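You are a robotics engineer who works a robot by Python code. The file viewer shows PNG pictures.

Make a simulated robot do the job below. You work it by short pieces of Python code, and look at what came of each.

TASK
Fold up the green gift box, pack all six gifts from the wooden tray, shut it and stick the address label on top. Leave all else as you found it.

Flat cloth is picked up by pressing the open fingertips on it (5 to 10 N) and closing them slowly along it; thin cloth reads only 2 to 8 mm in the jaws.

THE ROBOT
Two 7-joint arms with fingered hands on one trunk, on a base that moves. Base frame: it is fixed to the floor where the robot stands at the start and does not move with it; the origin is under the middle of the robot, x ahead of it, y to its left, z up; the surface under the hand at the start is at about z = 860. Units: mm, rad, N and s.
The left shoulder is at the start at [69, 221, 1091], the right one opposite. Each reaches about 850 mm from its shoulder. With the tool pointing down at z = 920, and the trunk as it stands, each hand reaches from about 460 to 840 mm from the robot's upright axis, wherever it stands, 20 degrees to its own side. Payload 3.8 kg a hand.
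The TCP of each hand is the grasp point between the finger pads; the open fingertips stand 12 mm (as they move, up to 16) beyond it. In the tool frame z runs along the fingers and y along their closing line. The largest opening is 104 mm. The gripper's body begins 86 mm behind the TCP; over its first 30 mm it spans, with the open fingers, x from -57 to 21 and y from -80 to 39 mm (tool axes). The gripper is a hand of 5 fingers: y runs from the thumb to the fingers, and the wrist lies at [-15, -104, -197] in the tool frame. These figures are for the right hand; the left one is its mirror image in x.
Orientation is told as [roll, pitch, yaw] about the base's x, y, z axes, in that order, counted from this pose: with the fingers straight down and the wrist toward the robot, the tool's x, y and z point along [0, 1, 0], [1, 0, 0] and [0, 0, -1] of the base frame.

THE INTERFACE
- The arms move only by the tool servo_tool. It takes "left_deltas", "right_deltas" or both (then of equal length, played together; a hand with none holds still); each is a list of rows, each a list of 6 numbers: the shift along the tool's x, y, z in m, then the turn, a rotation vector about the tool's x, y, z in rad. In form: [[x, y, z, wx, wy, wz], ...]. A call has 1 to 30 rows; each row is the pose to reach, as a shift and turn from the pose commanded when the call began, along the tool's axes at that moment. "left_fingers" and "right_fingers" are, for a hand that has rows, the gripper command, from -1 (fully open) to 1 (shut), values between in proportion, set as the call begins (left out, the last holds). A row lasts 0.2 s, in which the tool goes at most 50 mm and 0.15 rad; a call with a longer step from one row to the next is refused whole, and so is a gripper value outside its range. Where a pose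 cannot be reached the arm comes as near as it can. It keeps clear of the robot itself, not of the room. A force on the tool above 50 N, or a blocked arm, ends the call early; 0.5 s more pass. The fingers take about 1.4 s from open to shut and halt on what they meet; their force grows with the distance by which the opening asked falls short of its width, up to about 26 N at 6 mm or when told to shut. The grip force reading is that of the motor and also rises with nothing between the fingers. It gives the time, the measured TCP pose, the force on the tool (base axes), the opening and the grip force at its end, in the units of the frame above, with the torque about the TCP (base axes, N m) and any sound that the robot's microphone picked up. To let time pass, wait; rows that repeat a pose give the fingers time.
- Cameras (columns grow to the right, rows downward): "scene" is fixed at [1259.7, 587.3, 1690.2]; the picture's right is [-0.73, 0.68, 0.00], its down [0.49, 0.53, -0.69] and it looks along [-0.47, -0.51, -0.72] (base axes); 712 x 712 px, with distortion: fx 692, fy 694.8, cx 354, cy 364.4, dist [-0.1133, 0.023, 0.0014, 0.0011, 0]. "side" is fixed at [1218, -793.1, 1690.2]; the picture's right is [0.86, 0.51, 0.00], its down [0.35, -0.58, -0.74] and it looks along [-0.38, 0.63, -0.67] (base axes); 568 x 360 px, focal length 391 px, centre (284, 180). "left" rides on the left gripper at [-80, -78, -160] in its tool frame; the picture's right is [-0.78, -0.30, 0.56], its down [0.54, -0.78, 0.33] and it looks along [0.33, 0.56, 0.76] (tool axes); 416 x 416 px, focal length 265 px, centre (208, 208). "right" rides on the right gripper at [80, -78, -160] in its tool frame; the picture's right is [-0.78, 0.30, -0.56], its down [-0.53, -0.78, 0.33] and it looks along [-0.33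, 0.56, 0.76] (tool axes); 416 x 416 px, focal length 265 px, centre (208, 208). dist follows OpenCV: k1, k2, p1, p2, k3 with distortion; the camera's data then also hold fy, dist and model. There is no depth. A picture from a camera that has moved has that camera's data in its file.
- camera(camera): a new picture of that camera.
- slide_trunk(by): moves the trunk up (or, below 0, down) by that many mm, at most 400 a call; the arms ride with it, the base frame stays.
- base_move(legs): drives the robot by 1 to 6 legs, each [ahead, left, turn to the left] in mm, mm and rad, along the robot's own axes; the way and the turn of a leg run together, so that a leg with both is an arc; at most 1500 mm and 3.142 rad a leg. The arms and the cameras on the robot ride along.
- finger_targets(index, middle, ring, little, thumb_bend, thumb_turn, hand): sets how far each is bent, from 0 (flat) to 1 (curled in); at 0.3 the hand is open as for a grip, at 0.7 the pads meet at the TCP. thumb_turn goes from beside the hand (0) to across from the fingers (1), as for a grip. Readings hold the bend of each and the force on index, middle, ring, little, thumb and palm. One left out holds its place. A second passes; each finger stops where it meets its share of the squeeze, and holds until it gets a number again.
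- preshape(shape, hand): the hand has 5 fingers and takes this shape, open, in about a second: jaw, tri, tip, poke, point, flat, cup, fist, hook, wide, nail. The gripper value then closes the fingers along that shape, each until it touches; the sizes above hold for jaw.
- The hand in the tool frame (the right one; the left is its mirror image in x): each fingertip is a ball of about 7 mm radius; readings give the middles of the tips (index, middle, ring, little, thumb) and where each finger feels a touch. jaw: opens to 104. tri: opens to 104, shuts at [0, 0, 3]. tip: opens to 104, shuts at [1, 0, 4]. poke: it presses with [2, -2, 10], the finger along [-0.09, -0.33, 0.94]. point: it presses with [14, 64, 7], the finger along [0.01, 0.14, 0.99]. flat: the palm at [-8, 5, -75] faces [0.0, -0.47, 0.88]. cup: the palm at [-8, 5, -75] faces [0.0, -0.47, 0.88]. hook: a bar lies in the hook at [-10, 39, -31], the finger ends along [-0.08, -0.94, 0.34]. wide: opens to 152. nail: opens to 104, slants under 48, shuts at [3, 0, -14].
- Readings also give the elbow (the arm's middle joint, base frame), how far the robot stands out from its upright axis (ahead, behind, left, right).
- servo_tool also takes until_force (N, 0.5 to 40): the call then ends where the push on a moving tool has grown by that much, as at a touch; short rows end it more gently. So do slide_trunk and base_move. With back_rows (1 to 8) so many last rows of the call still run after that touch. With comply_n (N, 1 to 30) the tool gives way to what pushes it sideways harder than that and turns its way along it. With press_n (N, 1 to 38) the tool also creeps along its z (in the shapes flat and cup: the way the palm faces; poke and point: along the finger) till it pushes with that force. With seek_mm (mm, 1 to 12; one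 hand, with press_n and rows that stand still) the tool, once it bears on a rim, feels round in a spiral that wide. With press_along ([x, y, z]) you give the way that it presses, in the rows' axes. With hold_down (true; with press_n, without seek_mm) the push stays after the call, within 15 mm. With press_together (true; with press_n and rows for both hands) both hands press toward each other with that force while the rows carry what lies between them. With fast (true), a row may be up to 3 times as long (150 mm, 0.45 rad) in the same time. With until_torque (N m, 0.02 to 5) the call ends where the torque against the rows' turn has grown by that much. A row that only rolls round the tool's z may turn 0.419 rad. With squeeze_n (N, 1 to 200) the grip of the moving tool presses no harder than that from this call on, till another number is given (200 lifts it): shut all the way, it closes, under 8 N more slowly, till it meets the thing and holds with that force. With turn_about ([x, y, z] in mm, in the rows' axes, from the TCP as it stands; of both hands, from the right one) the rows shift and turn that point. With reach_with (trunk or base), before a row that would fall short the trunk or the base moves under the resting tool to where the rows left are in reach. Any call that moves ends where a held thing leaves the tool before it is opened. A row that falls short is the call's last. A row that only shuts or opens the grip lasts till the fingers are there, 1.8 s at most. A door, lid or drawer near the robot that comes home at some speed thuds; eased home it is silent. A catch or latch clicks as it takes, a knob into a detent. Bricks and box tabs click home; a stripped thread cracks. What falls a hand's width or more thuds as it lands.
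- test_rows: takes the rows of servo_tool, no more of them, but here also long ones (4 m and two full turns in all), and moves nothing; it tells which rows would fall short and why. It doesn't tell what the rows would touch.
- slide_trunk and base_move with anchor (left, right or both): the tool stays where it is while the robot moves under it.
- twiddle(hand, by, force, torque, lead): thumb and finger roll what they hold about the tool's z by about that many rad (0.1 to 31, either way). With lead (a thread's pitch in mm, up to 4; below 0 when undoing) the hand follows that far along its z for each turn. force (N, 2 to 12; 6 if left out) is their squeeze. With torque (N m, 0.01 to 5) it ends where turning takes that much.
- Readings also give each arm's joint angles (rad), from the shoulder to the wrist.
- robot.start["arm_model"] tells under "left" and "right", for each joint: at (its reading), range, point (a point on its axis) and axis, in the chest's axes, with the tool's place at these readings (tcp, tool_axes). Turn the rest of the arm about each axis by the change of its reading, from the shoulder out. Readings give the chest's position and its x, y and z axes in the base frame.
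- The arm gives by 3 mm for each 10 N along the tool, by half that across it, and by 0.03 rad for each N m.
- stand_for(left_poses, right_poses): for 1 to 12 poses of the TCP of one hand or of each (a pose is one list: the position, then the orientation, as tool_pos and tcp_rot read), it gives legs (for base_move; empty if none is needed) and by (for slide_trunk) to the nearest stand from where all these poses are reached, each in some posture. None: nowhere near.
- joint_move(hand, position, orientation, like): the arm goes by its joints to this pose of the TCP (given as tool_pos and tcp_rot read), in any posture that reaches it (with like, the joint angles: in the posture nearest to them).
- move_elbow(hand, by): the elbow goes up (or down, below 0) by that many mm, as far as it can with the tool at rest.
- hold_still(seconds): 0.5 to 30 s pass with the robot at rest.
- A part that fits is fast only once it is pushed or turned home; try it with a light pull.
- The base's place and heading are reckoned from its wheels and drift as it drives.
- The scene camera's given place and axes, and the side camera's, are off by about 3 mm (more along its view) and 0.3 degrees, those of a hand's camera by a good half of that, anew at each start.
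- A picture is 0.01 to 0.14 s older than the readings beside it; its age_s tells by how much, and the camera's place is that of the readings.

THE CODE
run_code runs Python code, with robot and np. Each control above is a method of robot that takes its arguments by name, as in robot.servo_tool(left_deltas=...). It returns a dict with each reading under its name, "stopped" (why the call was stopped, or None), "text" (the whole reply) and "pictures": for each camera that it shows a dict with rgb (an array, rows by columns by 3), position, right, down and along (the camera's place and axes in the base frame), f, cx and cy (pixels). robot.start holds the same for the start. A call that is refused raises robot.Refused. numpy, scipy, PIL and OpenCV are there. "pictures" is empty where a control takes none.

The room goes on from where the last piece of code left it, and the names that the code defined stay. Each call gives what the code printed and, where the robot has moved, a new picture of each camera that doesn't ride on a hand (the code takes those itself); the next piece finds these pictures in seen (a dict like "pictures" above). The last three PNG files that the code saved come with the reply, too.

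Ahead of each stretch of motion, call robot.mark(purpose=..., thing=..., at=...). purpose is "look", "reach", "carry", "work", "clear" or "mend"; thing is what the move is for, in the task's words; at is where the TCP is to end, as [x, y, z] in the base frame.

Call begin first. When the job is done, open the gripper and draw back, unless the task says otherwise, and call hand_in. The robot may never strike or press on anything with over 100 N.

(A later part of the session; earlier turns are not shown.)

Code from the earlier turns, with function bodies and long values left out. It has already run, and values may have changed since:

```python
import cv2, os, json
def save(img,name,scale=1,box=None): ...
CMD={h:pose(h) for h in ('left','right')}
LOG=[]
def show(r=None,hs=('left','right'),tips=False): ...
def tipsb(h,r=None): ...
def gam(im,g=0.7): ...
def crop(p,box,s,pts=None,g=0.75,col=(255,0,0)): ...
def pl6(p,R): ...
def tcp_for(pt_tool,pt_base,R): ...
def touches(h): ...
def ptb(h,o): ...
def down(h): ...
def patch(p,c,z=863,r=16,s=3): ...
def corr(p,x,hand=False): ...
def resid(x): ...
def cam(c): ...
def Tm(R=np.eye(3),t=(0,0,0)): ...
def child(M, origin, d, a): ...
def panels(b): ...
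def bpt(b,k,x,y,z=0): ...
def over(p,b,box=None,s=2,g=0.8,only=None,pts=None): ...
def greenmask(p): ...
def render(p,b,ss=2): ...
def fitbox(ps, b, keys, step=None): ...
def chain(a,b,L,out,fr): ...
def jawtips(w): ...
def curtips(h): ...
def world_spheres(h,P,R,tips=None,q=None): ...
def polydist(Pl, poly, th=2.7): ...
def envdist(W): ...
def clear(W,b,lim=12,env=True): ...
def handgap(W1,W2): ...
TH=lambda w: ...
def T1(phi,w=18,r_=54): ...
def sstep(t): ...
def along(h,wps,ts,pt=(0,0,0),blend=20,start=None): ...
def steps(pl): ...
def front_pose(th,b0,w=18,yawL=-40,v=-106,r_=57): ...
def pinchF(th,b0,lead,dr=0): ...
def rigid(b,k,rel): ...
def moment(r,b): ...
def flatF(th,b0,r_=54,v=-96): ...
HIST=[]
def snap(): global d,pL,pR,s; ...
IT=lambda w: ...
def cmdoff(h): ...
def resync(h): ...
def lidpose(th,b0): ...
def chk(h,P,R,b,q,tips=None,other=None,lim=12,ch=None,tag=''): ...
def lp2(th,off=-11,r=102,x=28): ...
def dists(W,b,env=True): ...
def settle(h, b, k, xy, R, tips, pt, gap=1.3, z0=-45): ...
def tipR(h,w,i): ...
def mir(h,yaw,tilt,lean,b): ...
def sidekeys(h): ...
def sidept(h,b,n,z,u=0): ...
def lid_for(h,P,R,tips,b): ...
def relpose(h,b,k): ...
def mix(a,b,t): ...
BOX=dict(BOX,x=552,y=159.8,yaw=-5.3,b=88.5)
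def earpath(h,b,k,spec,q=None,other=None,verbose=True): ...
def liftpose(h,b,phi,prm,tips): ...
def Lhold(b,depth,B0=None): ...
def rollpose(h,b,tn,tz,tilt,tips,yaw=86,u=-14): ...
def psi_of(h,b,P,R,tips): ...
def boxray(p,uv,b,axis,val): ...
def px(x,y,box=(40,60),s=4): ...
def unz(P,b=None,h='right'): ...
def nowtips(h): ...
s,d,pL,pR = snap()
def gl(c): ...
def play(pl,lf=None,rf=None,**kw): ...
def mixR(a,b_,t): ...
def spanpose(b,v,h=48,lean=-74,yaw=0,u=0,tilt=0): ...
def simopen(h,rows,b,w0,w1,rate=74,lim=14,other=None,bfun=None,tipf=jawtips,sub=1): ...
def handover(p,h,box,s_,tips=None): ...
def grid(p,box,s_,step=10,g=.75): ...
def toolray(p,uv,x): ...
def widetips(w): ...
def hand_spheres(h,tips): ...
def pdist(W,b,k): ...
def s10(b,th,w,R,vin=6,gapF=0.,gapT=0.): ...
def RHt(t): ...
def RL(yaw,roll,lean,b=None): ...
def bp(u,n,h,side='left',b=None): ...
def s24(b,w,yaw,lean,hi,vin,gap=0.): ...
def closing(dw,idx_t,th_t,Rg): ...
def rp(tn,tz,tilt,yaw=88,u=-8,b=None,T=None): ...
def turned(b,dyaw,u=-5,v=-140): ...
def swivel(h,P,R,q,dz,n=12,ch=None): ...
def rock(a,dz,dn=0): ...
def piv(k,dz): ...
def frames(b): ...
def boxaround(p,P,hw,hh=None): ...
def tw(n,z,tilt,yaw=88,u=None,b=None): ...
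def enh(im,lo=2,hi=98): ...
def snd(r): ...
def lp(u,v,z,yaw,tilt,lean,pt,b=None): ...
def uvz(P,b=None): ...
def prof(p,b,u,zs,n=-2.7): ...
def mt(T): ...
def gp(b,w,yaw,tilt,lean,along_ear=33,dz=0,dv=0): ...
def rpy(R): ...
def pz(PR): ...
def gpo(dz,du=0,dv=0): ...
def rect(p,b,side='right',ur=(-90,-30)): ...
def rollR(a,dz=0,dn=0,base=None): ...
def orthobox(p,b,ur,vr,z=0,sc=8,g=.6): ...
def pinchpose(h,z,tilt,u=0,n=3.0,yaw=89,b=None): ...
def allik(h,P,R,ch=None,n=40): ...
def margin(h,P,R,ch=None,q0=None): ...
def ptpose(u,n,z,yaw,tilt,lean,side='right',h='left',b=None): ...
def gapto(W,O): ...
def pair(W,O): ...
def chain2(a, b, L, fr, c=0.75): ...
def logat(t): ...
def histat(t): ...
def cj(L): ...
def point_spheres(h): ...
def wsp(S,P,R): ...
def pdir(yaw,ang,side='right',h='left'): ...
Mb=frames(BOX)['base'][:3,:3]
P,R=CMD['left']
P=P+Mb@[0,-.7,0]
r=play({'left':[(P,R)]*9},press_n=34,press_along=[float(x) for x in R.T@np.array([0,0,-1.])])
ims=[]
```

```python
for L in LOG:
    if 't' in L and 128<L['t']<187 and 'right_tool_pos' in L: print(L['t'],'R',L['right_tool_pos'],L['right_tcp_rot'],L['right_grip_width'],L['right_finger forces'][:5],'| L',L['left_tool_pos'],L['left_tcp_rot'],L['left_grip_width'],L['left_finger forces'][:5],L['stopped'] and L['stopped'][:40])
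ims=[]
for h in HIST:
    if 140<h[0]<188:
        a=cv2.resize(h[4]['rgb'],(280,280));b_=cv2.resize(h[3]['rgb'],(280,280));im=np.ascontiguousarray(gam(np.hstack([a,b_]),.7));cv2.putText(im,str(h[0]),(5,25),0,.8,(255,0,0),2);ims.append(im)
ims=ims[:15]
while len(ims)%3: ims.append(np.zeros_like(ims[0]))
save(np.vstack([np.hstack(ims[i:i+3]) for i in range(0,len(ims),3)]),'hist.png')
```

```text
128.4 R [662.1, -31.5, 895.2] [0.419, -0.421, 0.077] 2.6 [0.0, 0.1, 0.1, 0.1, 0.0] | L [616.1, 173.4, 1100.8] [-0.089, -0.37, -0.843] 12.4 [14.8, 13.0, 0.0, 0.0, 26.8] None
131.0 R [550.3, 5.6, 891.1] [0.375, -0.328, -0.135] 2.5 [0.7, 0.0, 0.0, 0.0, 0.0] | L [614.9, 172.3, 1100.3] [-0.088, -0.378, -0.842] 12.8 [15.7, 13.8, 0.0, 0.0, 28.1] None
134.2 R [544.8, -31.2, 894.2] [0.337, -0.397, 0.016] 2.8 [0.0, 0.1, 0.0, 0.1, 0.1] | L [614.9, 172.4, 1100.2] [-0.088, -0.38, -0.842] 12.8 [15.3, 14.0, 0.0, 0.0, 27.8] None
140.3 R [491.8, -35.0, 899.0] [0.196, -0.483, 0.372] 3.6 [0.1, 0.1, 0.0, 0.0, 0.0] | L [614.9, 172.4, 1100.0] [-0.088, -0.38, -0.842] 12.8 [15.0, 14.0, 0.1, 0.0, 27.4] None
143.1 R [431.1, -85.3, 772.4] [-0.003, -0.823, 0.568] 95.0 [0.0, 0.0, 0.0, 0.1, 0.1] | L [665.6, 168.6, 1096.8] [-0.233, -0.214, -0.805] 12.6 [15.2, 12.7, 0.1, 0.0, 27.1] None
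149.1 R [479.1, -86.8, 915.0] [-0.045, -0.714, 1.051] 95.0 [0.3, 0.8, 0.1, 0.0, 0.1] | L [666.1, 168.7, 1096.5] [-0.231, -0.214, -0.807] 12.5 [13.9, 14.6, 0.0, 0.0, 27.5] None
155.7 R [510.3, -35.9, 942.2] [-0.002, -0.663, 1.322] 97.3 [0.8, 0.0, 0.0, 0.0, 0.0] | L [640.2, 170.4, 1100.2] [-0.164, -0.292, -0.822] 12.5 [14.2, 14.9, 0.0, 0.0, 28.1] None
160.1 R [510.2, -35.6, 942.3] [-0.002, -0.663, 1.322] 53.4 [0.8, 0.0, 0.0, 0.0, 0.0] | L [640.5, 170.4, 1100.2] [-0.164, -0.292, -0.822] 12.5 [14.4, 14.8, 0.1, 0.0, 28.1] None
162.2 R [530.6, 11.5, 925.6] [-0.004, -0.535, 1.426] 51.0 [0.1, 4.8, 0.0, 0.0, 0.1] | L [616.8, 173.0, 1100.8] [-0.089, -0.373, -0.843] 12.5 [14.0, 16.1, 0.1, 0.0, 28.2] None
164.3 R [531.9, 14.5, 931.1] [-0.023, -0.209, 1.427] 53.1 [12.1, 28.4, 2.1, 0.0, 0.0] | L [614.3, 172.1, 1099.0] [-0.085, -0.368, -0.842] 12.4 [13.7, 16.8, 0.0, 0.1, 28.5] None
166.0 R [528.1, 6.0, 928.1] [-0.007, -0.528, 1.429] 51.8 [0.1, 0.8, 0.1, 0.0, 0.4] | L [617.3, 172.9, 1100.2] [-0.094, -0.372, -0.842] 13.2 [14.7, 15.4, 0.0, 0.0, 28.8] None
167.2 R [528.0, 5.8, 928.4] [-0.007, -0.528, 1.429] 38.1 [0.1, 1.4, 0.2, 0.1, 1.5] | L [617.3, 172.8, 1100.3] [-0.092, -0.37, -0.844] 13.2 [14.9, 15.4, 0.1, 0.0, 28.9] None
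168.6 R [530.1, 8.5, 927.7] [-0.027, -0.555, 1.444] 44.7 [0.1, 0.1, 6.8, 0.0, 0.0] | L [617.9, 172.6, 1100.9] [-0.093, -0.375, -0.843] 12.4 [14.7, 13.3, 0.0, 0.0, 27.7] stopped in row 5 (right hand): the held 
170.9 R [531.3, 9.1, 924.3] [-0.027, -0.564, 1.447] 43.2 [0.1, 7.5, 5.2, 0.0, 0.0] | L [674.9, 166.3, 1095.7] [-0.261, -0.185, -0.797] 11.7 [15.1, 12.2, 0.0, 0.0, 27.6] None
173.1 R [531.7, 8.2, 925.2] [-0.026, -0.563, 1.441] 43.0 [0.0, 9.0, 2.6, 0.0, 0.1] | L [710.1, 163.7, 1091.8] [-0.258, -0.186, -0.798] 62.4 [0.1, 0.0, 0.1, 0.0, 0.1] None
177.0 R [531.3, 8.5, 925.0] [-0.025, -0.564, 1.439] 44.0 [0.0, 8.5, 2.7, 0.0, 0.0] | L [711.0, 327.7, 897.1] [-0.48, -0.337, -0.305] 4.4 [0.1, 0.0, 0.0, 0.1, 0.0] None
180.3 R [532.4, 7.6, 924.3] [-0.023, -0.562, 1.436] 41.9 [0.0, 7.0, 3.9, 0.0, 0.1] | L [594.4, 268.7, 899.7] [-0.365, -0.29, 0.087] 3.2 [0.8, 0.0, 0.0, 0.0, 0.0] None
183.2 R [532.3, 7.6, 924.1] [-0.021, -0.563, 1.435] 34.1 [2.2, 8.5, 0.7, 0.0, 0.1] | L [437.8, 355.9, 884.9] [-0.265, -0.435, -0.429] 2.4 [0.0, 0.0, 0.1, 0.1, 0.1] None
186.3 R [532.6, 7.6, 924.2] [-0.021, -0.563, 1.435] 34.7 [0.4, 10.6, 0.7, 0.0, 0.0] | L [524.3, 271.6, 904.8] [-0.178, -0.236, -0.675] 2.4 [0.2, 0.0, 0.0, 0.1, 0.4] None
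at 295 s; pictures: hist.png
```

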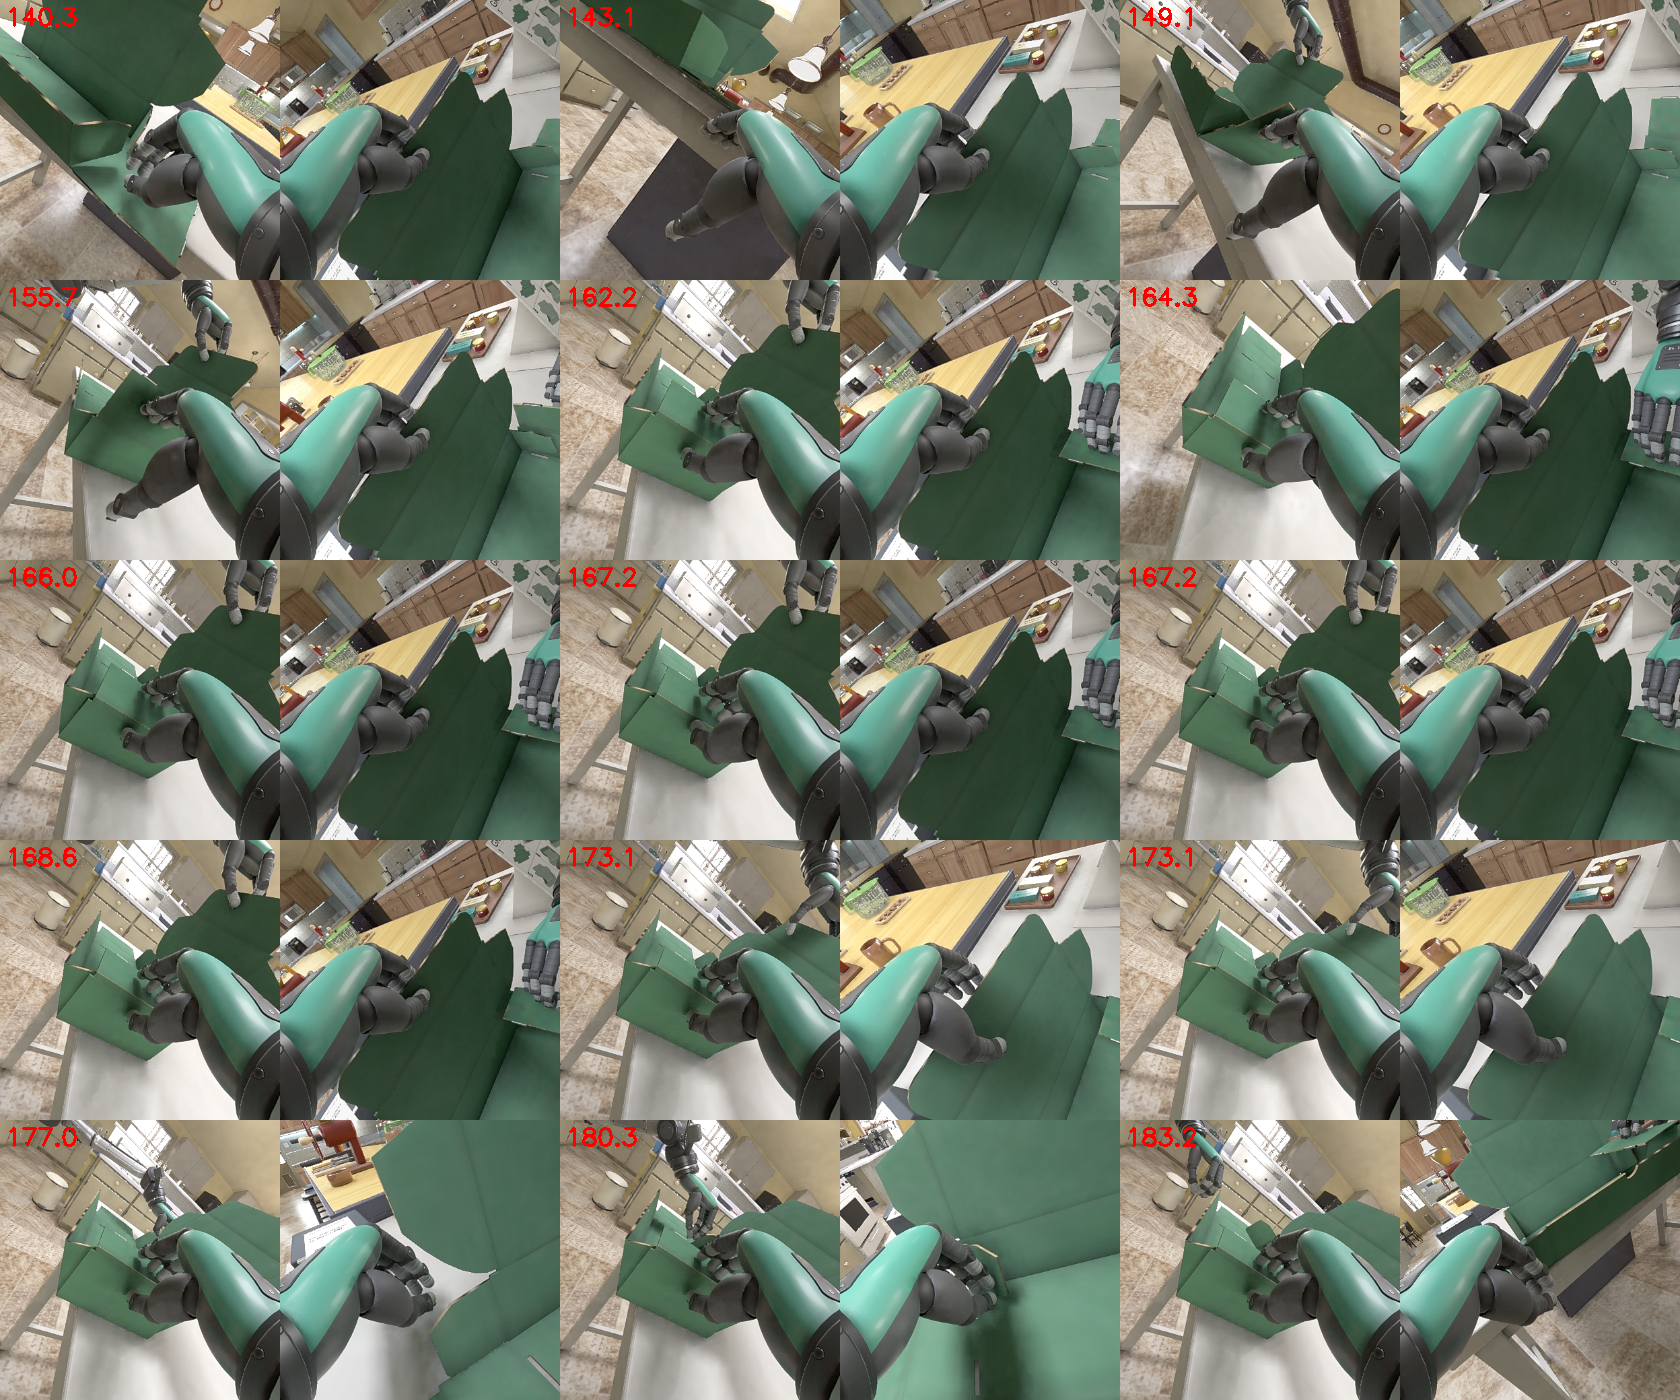

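```python
import inspect
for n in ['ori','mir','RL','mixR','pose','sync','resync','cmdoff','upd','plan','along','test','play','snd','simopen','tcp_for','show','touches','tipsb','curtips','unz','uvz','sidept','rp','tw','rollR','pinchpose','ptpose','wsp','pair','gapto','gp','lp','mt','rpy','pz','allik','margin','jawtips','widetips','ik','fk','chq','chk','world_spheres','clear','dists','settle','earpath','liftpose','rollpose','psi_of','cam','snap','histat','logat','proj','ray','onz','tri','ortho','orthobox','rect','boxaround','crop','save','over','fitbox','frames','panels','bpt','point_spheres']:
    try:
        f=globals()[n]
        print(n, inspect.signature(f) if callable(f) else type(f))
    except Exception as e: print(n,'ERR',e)
print(BOX)
snap()
```

```text
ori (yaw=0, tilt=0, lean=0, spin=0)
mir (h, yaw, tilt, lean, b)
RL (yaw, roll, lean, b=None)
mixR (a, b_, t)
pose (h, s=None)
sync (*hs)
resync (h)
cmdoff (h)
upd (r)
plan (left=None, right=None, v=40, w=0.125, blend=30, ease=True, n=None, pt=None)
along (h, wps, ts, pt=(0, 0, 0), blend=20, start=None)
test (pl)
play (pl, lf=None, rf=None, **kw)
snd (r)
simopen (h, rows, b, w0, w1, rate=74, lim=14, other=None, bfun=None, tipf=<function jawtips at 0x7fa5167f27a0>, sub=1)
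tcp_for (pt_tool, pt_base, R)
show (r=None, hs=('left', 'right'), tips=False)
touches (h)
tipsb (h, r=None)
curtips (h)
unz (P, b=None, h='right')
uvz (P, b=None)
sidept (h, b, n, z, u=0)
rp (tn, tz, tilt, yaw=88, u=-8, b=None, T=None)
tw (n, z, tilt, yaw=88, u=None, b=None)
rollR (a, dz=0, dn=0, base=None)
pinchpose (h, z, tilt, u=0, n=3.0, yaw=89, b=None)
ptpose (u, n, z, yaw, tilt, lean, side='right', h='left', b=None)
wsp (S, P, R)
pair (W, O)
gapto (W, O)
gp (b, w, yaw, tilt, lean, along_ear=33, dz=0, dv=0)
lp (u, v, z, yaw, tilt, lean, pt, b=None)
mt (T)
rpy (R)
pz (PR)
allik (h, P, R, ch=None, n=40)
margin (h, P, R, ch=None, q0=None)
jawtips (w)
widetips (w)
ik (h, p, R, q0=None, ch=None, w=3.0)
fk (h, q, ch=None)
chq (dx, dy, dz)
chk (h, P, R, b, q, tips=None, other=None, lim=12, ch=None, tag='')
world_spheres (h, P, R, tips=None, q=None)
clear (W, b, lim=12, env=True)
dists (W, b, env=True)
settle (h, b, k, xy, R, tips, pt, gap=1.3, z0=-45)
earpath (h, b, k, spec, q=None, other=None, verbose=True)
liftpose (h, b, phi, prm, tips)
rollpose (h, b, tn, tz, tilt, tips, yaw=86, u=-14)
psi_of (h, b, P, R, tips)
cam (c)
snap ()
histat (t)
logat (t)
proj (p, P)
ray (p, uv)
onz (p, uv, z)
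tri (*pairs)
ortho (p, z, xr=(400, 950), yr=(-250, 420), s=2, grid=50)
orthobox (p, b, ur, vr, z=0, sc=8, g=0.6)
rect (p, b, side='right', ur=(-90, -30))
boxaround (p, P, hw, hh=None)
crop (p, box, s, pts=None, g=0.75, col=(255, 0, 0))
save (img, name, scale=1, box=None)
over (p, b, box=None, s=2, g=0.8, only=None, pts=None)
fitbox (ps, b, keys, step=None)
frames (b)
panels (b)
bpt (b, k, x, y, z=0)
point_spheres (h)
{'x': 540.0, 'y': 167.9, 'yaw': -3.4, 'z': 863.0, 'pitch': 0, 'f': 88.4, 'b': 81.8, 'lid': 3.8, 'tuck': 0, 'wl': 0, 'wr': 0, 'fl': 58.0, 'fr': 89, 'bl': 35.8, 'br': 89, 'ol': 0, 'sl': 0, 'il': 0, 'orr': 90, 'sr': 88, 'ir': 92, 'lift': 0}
at 295 s; pictures: none, as the robot has not moved
```

```python
snap()
save(s['rgb'],'a.png',scale=1.5)
save(d['rgb'],'b.png',scale=2)
import PIL.Image as I
save(np.hstack([pL['rgb'],pR['rgb']]),'c.png',scale=1.5)
show()
```

```text
t 295.0 stopped None | sound [('heard', 'click, click')]
  left pos [428.3, 64.5, 954.7] rot [0.01, 0.204, -0.224] F [-8.0, 4.8, 33.0] w 96.1 ff [32.4, 0.0, 0.1, 0.0, 0.1, 0.0] q [ 1.52  0.26 -1.5   1.99  1.01 -1.62  1.46] elb [ 395.  417. 1146.]
  right pos [533.0, 29.4, 892.8] rot [-0.011, 0.058, 1.553] F [0.4, -3.5, 11.5] w 13.7 ff [13.9, 4.3, 2.0, 0.0, 22.2, 0.0] q [-0.96  2.51  0.61  1.72 -0.43  0.62  1.78] elb [ 334. -230. 1287.]
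at 295 s; pictures: a.png, b.png, c.png
```

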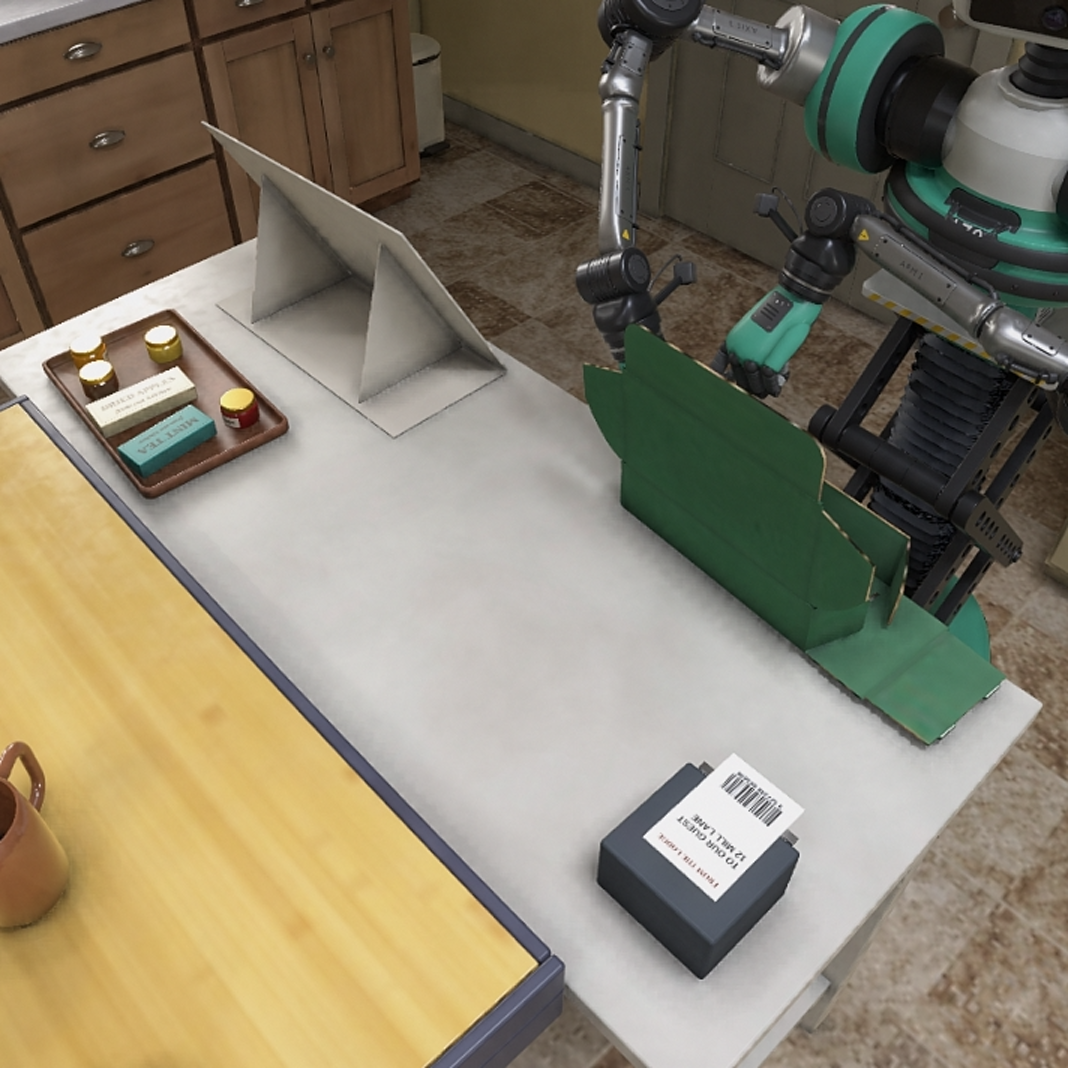

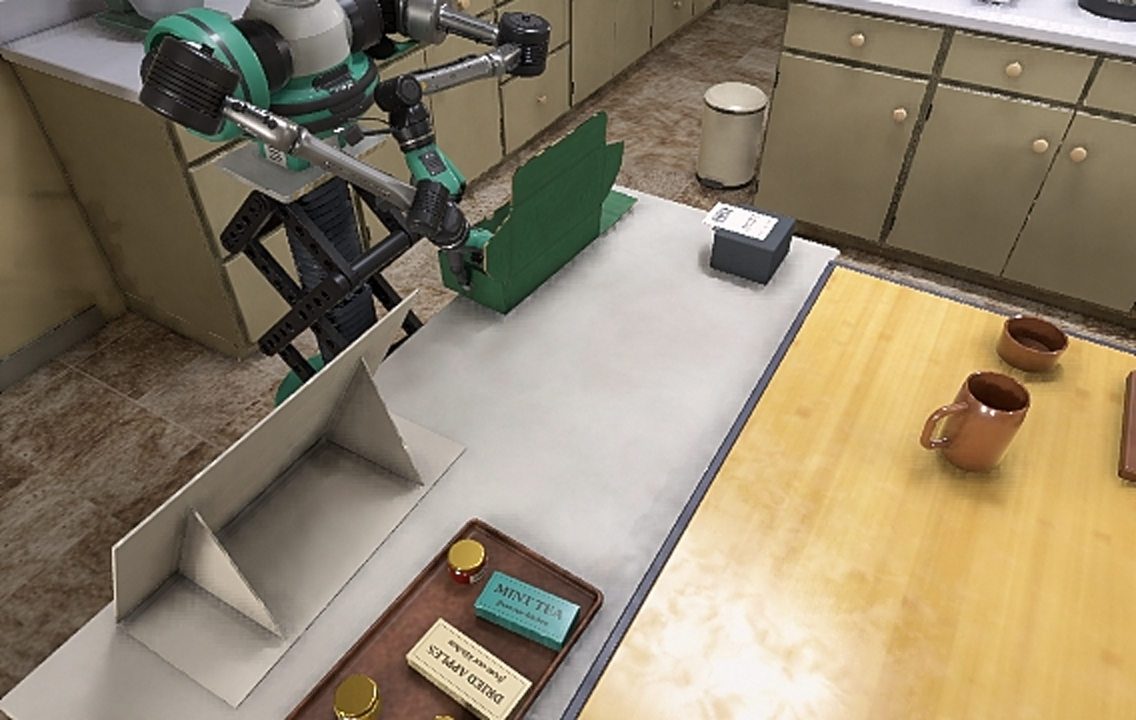

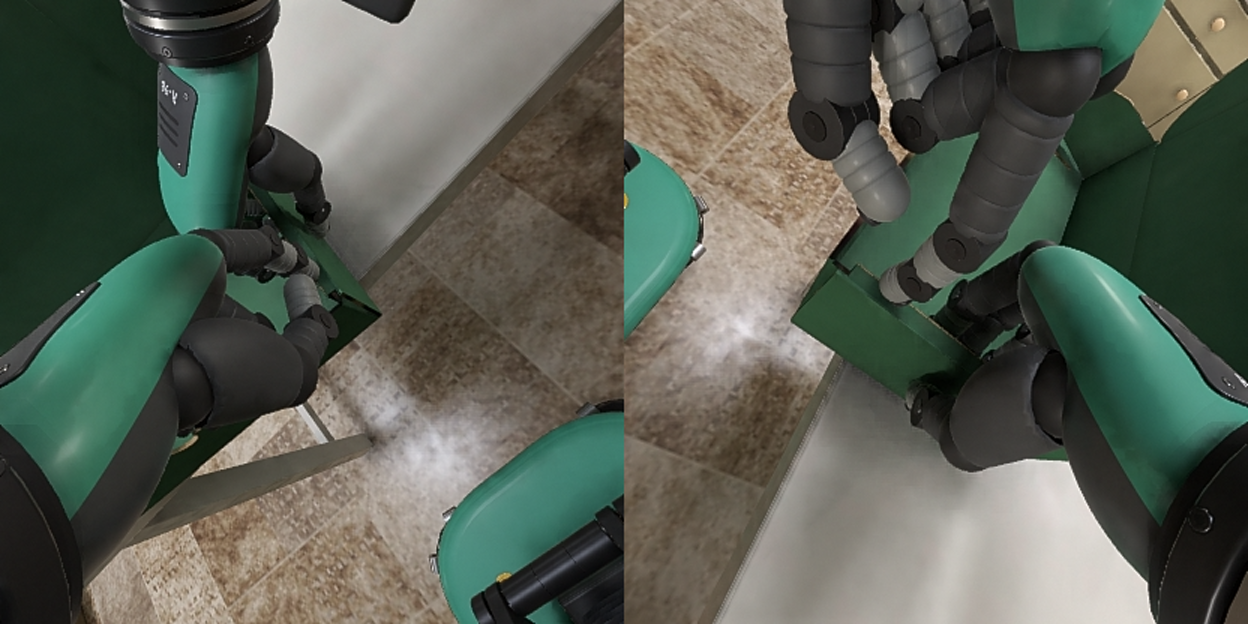

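```python
for r in LOG:
    if r.get('t',0)>120:
        try:
            print(r['t'],'L',np.round(r['left_tool_pos']).astype(int).tolist(),np.round(np.degrees(r['left_tcp_rot'])).astype(int).tolist(),r.get('left_shape'),round(r['left_grip_width']),np.round(r['left_ft_force']).astype(int).tolist(),'R',np.round(r['right_tool_pos']).astype(int).tolist(),np.round(np.degrees(r['right_tcp_rot'])).astype(int).tolist(),r.get('right_shape'),round(r['right_grip_width']),np.round(r['right_ft_force']).astype(int).tolist())
        except Exception as e: print(r.get('t'),e)
print([h[0] for h in HIST])
```

```text
, 14, 931] [-1, -12, 82] fingers 53 [-6, -18, 44]
166.0 L [617, 173, 1100] [-5, -21, -48] jaw 13 [0, 2, 13] R [528, 6, 928] [0, -30, 82] fingers 52 [0, -1, 0]
167.2 L [617, 173, 1100] [-5, -21, -48] jaw 13 [1, 2, 13] R [528, 6, 928] [0, -30, 82] fingers 38 [-1, -1, 1]
168.6 L [618, 173, 1101] [-5, -21, -48] jaw 12 [0, 0, 2] R [530, 8, 928] [-2, -32, 83] fingers 45 [-1, 1, 7]
170.9 L [675, 166, 1096] [-15, -11, -46] jaw 12 [1, -1, 3] R [531, 9, 924] [-2, -32, 83] fingers 43 [-1, 1, 12]
173.1 L [710, 164, 1092] [-15, -11, -46] jaw 62 [0, 0, 0] R [532, 8, 925] [-1, -32, 83] fingers 43 [0, -1, 12]
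177.0 L [711, 328, 897] [-28, -19, -17] jaw 4 [0, 0, 1] R [531, 8, 925] [-1, -32, 82] fingers 44 [0, 0, 10]
180.3 L [594, 269, 900] [-21, -17, 5] jaw 3 [-1, 2, 0] R [532, 8, 924] [-1, -32, 82] fingers 42 [1, -2, 10]
183.2 L [438, 356, 885] [-15, -25, -25] jaw 2 [0, 0, 0] R [532, 8, 924] [-1, -32, 82] fingers 34 [1, 0, 11]
186.3 L [524, 272, 905] [-10, -14, -39] jaw 2 [0, 1, 0] R [533, 8, 924] [-1, -32, 82] fingers 35 [1, -1, 12]
189.0 L [566, 332, 910] [-66, 0, -6] jaw 97 [1, 0, 0] R [533, 7, 924] [-1, -32, 82] fingers 33 [1, 1, 11]
190.7 L [566, 332, 910] [-66, 0, -6] fingers 130 [0, 0, 0] R [532, 8, 924] [-1, -32, 82] fingers 33 [1, 2, 11]
191.6 L [566, 332, 910] [-66, 0, -6] wide 150 [0, 0, 0] R [533, 8, 924] [-1, -32, 82] fingers 33 [2, 1, 12]
193.4 L [588, 279, 927] [-79, 13, -9] wide 152 [0, 0, 0] R [532, 8, 924] [-1, -32, 82] fingers 33 [2, 1, 11]
194.9 L [588, 277, 926] [-78, 10, -9] wide 152 [1, 0, 3] R [533, 6, 928] [-1, -33, 82] fingers 30 [0, -1, 5]
197.0 L [588, 284, 921] [-79, 8, -9] wide 127 [1, 1, -1] R [532, 9, 929] [-1, -33, 82] fingers 29 [-1, 0, 3]
198.2 L [588, 284, 922] [-79, 8, -9] wide 128 [0, 0, 0] R [534, 7, 928] [-1, -33, 83] fingers 17 [-1, -2, 3]
199.1 L [586, 284, 922] [-79, 8, -9] wide 128 [1, 0, 0] R [533, 10, 936] [-1, -34, 83] fingers 19 [-2, -1, 13]
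202.1 L [526, 308, 918] [-75, 3, 17] wide 127 [0, 0, 1] R [533, 8, 933] [-1, -34, 83] fingers 21 [0, -1, 1]
203.4 L [527, 311, 920] [-75, 3, 17] wide 127 [0, 0, 0] R [533, 8, 930] [-2, -35, 83] fingers 19 [0, -2, 4]
204.3 L [527, 311, 920] [-75, 3, 17] wide 127 [1, 0, -1] R [533, 8, 933] [-2, -35, 83] fingers 11 [0, -1, 10]
205.3 L [533, 310, 920] [-75, 3, 17] wide 127 [0, 0, -1] R [534, 8, 934] [-2, -35, 83] fingers 16 [-2, -1, 7]
206.8 L [534, 311, 909] [-73, 8, 17] wide 127 [0, 0, 4] R [535, 26, 940] [0, -35, 83] jaw 29 [0, -1, 2]
208.3 L [533, 310, 909] [-73, 8, 17] wide 94 [0, 2, 3] R [535, 25, 937] [0, -35, 83] jaw 28 [0, -3, 6]
211.7 L [624, 312, 888] [-61, -18, -29] wide 96 [1, 1, 6] R [535, 25, 936] [0, -35, 83] jaw 28 [0, -2, 6]
213.2 L [624, 310, 889] [-61, -18, -29] wide 103 [-1, -1, 8] R [534, 25, 939] [0, -35, 83] jaw 27 [1, -2, 2]
214.9 L [610, 312, 886] [-58, -26, -36] wide 44 [0, 0, 0] R [535, 25, 938] [0, -35, 83] jaw 28 [0, 0, 2]
216.1 L [615, 310, 888] [-56, -28, -37] wide 51 [0, 3, 4] R [534, 25, 938] [0, -35, 83] jaw 28 [0, -1, 2]
218.3 L [607, 304, 891] [-42, -35, -54] wide 51 [-2, 1, 12] R [534, 25, 939] [0, -35, 83] jaw 27 [1, 0, 1]
219.7 L [608, 302, 888] [-38, -36, -59] wide 44 [1, 1, 0] R [533, 37, 940] [0, -27, 87] jaw 31 [-1, 0, 2]
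221.7 L [608, 302, 888] [-38, -37, -59] wide 48 [0, -1, 4] R [530, 39, 928] [0, -15, 90] jaw 32 [0, -1, 3]
225.7 L [481, 310, 918] [-73, 7, 26] wide 127 [0, 0, 0] R [531, 39, 928] [0, -15, 90] jaw 32 [1, -1, 2]
227.6 L [505, 313, 908] [-73, 7, 23] wide 127 [-2, 2, 5] R [530, 39, 928] [0, -15, 90] jaw 31 [1, -1, 2]
229.3 L [512, 305, 908] [-73, 7, 31] wide 127 [-2, -3, 7] R [530, 39, 928] [0, -15, 90] jaw 31 [1, 1, 2]
230.6 L [513, 305, 908] [-73, 7, 31] wide 128 [-1, -3, 8] R [532, 43, 925] [0, -15, 90] jaw 32 [1, -1, 4]
231.9 L [514, 305, 909] [-73, 7, 31] wide 128 [-1, -2, 8] R [531, 43, 922] [0, -15, 90] jaw 31 [1, -4, 7]
233.2 L [511, 357, 928] [-72, 3, 20] wide 152 [0, 0, 0] R [530, 46, 923] [0, -15, 90] jaw 32 [0, -1, 5]
234.4 L [511, 355, 928] [-72, 3, 20] wide 152 [0, 0, 0] R [530, 46, 923] [0, -15, 90] jaw 31 [0, -3, 6]
237.2 L [564, 388, 903] [-56, -12, -36] wide 152 [0, 0, 0] R [530, 46, 923] [0, -15, 90] jaw 32 [-1, -2, 4]
238.7 L [568, 354, 875] [-50, -12, -51] wide 152 [1, 2, 5] R [532, 45, 923] [0, -15, 90] jaw 32 [0, -2, 4]
240.8 L [568, 353, 876] [-50, -12, -51] wide 152 [-1, 2, 7] R [530, 44, 940] [1, -42, 89] jaw 31 [1, -4, 1]
242.8 L [562, 350, 874] [-49, -12, -56] wide 152 [2, 4, 13] R [529, 42, 938] [1, -42, 89] jaw 32 [-1, -6, 0]
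244.3 L [559, 349, 875] [-49, -12, -58] wide 152 [3, 4, 13] R [530, 42, 938] [1, -42, 89] jaw 32 [-2, -5, 1]
247.0 L [559, 348, 874] [-49, -12, -58] wide 151 [2, 2, 13] R [531, 47, 908] [0, -5, 89] jaw 32 [0, -2, 6]
248.5 L [558, 348, 874] [-48, -12, -59] wide 152 [1, 0, 13] R [529, 41, 906] [0, -5, 90] jaw 30 [0, 7, 2]
249.6 L [558, 348, 874] [-48, -12, -59] wide 151 [0, 0, 15] R [529, 40, 906] [0, -6, 90] jaw 25 [0, 5, 0]
252.4 L [503, 376, 925] [0, -20, -89] wide 151 [0, 0, -1] R [531, 37, 905] [0, -5, 90] jaw 24 [-1, 2, 3]
253.3 L [503, 377, 925] [0, -20, -89] flat 96 [1, -1, 1] R [531, 37, 905] [0, -5, 90] jaw 24 [-1, 1, 3]
254.2 L [503, 377, 925] [0, -20, -89] wide 127 [0, 1, 1] R [531, 37, 905] [0, -5, 90] jaw 24 [-1, 1, 3]
258.2 L [502, 298, 920] [-3, -10, 8] wide 150 [0, 0, 0] R [531, 37, 905] [0, -5, 90] jaw 25 [0, 1, 4]
259.3 L [504, 295, 909] [-3, -10, 8] wide 151 [0, 0, 3] R [531, 37, 905] [0, -5, 89] jaw 25 [0, 1, 3]
260.6 L [505, 294, 912] [-3, -12, 8] wide 133 [-1, 1, 11] R [529, 41, 904] [0, -5, 89] jaw 36 [1, -2, 1]
262.6 L [497, 294, 914] [-3, -13, 8] wide 97 [0, 1, 18] R [530, 42, 904] [0, -5, 89] jaw 32 [0, -1, 1]
263.7 L [496, 294, 911] [-3, -12, 8] wide 100 [-1, 1, 12] R [530, 42, 904] [0, -5, 89] jaw 32 [-1, 0, 2]
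265.4 L [496, 294, 911] [-3, -12, 8] wide 100 [-2, 0, 14] R [532, 34, 903] [0, -5, 89] jaw 23 [-1, 0, 1]
266.5 L [496, 294, 911] [-3, -12, 8] wide 100 [-1, 1, 14] R [530, 30, 904] [0, -5, 90] jaw 18 [0, 0, 0]
268.1 L [496, 294, 911] [-3, -12, 8] wide 100 [-2, 0, 13] R [531, 29, 900] [0, -14, 90] jaw 18 [-1, 1, 0]
269.8 L [496, 294, 911] [-3, -12, 8] wide 100 [-3, -1, 13] R [532, 29, 899] [0, 7, 89] jaw 14 [1, 6, 1]
271.4 L [495, 292, 912] [-3, -12, 8] wide 100 [2, 0, 11] R [532, 28, 896] [-1, 3, 89] jaw 15 [-3, -8, 28]
273.8 L [464, 289, 969] [-7, -3, -39] wide 125 [-1, 0, 1] R [533, 27, 896] [0, 3, 89] jaw 14 [-3, -7, 15]
275.4 L [464, 289, 969] [-7, -3, -39] point 0 [0, 0, 0] R [533, 27, 896] [0, 3, 89] jaw 14 [-3, -6, 15]
279.5 L [418, 115, 973] [-10, -5, -37] point 0 [0, 0, 0] R [534, 28, 896] [0, 3, 89] jaw 14 [-2, -4, 14]
280.5 L [446, 77, 946] [-10, -5, -34] point 0 [0, 0, 0] R [534, 28, 896] [0, 3, 89] jaw 14 [-3, -3, 13]
281.4 L [449, 78, 940] [-10, -5, -34] point 0 [1, -1, -1] R [534, 28, 896] [0, 3, 89] jaw 14 [-3, -3, 14]
283.3 L [448, 71, 907] [-10, -7, -35] point 0 [0, -8, 13] R [534, 28, 896] [0, 3, 89] jaw 14 [-1, -1, 12]
286.3 L [481, 87, 926] [5, -19, -70] point 96 [0, 0, 0] R [533, 30, 896] [0, 3, 89] jaw 13 [-2, 4, 12]
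287.8 L [484, 97, 926] [5, -19, -70] point 96 [0, 0, -1] R [533, 30, 896] [0, 3, 89] jaw 13 [-4, 0, 17]
289.7 L [478, 112, 909] [4, -21, -70] point 0 [5, -7, 18] R [532, 30, 896] [0, 3, 89] jaw 13 [-3, 3, 16]
292.7 L [430, 68, 968] [2, 16, -12] point 0 [0, 0, 0] R [533, 31, 895] [0, 3, 89] jaw 14 [-3, 2, 15]
295.0 L [428, 64, 955] [1, 12, -13] point 96 [-8, 5, 33] R [533, 29, 893] [-1, 3, 89] jaw 14 [0, -4, 12]
[70.2, 71.5, 74.6, 77.3, 83.8, 85.3, 85.3, 89.4, 94.4, 97.9, 101.6, 106.8, 106.8, 112.3, 118.7, 123.2, 125.4, 128.4, 131.0, 134.2, 140.3, 143.1, 149.1, 155.7, 162.2, 164.3, 166.0, 167.2, 167.2, 168.6, 173.1, 173.1, 177.0, 180.3, 183.2, 186.3, 190.7, 190.7, 191.6, 193.4, 194.9, 197.0, 199.1, 199.1, 202.1, 203.4, 205.3, 206.8, 208.3, 211.7, 214.9, 218.3, 219.7, 221.7, 225.7, 227.6, 229.3, 230.6, 231.9, 234.4, 238.7, 240.8, 242.8, 244.3, 244.3, 247.0, 248.5, 249.6, 253.3, 258.2, 259.3, 260.6, 262.6, 263.7, 265.4, 266.5, 268.1, 269.8, 271.4, 275.4, 280.5, 283.3, 286.3, 289.7, 292.7, 295.0, 295.0, 295.0]
at 295 s; pictures: none, as the robot has not moved
```

```python
for r in LOG:
    if 84<r.get('t',0)<167:
        try:
            print(r['t'],'L',np.round(r['left_tool_pos']).astype(int).tolist(),np.round(np.degrees(r['left_tcp_rot'])).astype(int).tolist(),r.get('left_shape'),round(r['left_grip_width']),np.round(r['left_ft_force']).astype(int).tolist(),'R',np.round(r['right_tool_pos']).astype(int).tolist(),np.round(np.degrees(r['right_tcp_rot'])).astype(int).tolist(),r.get('right_shape'),round(r['right_grip_width']),np.round(r['right_ft_force']).astype(int).tolist())
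        except Exception as e: print(r.get('t'),e)
def row(t):
    H=[h for h in HIST if abs(h[0]-t)<.05][0]
    return np.hstack([crop(H[2],(190,60,330,200),3)[:416,:416],gam(H[3]['rgb'],.7),gam(H[4]['rgb'],.7)])
save(np.vstack([row(t) for t in (123.2,125.4,128.4)]),'a.png')
save(np.vstack([row(t) for t in (131.0,134.2,140.3)]),'b.png')
save(np.vstack([row(t) for t in (143.1,149.1,155.7)]),'c.png')
```

```text
85.3 L [508, 232, 861] [0, -20, -8] jaw 64 [-4, 3, 18] R [827, 4, 966] [-2, -16, -13] fingers 120 [0, 1, 0]
89.4 L [508, 231, 860] [0, -20, -8] jaw 63 [-4, 4, 19] R [681, 2, 1030] [8, -26, 0] fingers 121 [2, 0, -1]
94.4 L [508, 231, 860] [0, -20, -8] jaw 63 [-3, 3, 18] R [723, -62, 1024] [22, -23, 3] fingers 120 [0, 0, 0]
97.9 L [442, 147, 873] [0, -10, -1] jaw 64 [0, 0, 1] R [690, -99, 936] [21, -21, 4] jaw 5 [0, 0, 0]
101.6 L [717, 159, 1043] [-18, -8, 4] jaw 98 [0, 0, 0] R [690, -99, 936] [21, -21, 4] jaw 2 [1, 0, 0]
104.3 L [715, 158, 1043] [-18, -8, 4] jaw 98 [0, -1, 0] R [536, 30, 876] [12, -14, 11] jaw 2 [-4, -2, 10]
106.8 L [603, 148, 1102] [-16, -9, 7] jaw 58 [0, 0, -1] R [537, 32, 876] [12, -14, 11] jaw 2 [1, 0, 12]
112.3 L [568, 145, 1104] [-16, -10, 7] jaw 13 [2, 1, 13] R [537, 32, 876] [12, -14, 11] jaw 4 [2, -1, 9]
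118.7 L [568, 145, 1096] [-16, -9, 7] jaw 11 [1, -1, -1] R [535, -44, 894] [20, -21, 7] jaw 3 [0, 0, 0]
123.2 L [687, 148, 1095] [-16, -8, -42] jaw 12 [0, -1, 2] R [534, -31, 963] [15, -16, 2] jaw 3 [0, 0, 1]
125.4 L [616, 172, 1103] [-5, -21, -48] jaw 12 [0, 0, 0] R [534, -31, 963] [15, -16, 2] jaw 3 [0, 0, 1]
128.4 L [616, 173, 1101] [-5, -21, -48] jaw 12 [1, 0, 11] R [662, -32, 895] [24, -24, 4] jaw 3 [-1, 0, 0]
131.0 L [615, 172, 1100] [-5, -22, -48] jaw 13 [0, 2, 16] R [550, 6, 891] [21, -19, -8] jaw 2 [0, -1, 0]
134.2 L [615, 172, 1100] [-5, -22, -48] jaw 13 [0, 1, 16] R [545, -31, 894] [19, -23, 1] jaw 3 [-1, 0, 0]
140.3 L [615, 172, 1100] [-5, -22, -48] jaw 13 [1, 1, 16] R [492, -35, 899] [11, -28, 21] jaw 4 [0, 0, 0]
143.1 L [666, 169, 1097] [-13, -12, -46] jaw 13 [2, 2, 9] R [431, -85, 772] [0, -47, 33] jaw 95 [1, 0, -1]
149.1 L [666, 169, 1096] [-13, -12, -46] jaw 12 [3, 2, 9] R [479, -87, 915] [-3, -41, 60] jaw 95 [-1, -1, -1]
155.7 L [640, 170, 1100] [-9, -17, -47] jaw 12 [1, 0, 14] R [510, -36, 942] [0, -38, 76] jaw 97 [1, -1, 1]
160.1 L [640, 170, 1100] [-9, -17, -47] jaw 12 [2, 0, 12] R [510, -36, 942] [0, -38, 76] fingers 53 [0, -2, -1]
162.2 L [617, 173, 1101] [-5, -21, -48] jaw 12 [1, 3, 14] R [531, 12, 926] [0, -31, 82] fingers 51 [0, -3, 3]
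164.3 L [614, 172, 1099] [-5, -21, -48] jaw 12 [2, 6, 13] R [532, 14, 931] [-1, -12, 82] fingers 53 [-6, -18, 44]
166.0 L [617, 173, 1100] [-5, -21, -48] jaw 13 [0, 2, 13] R [528, 6, 928] [0, -30, 82] fingers 52 [0, -1, 0]
at 295 s; pictures: a.png, b.png, c.png
```

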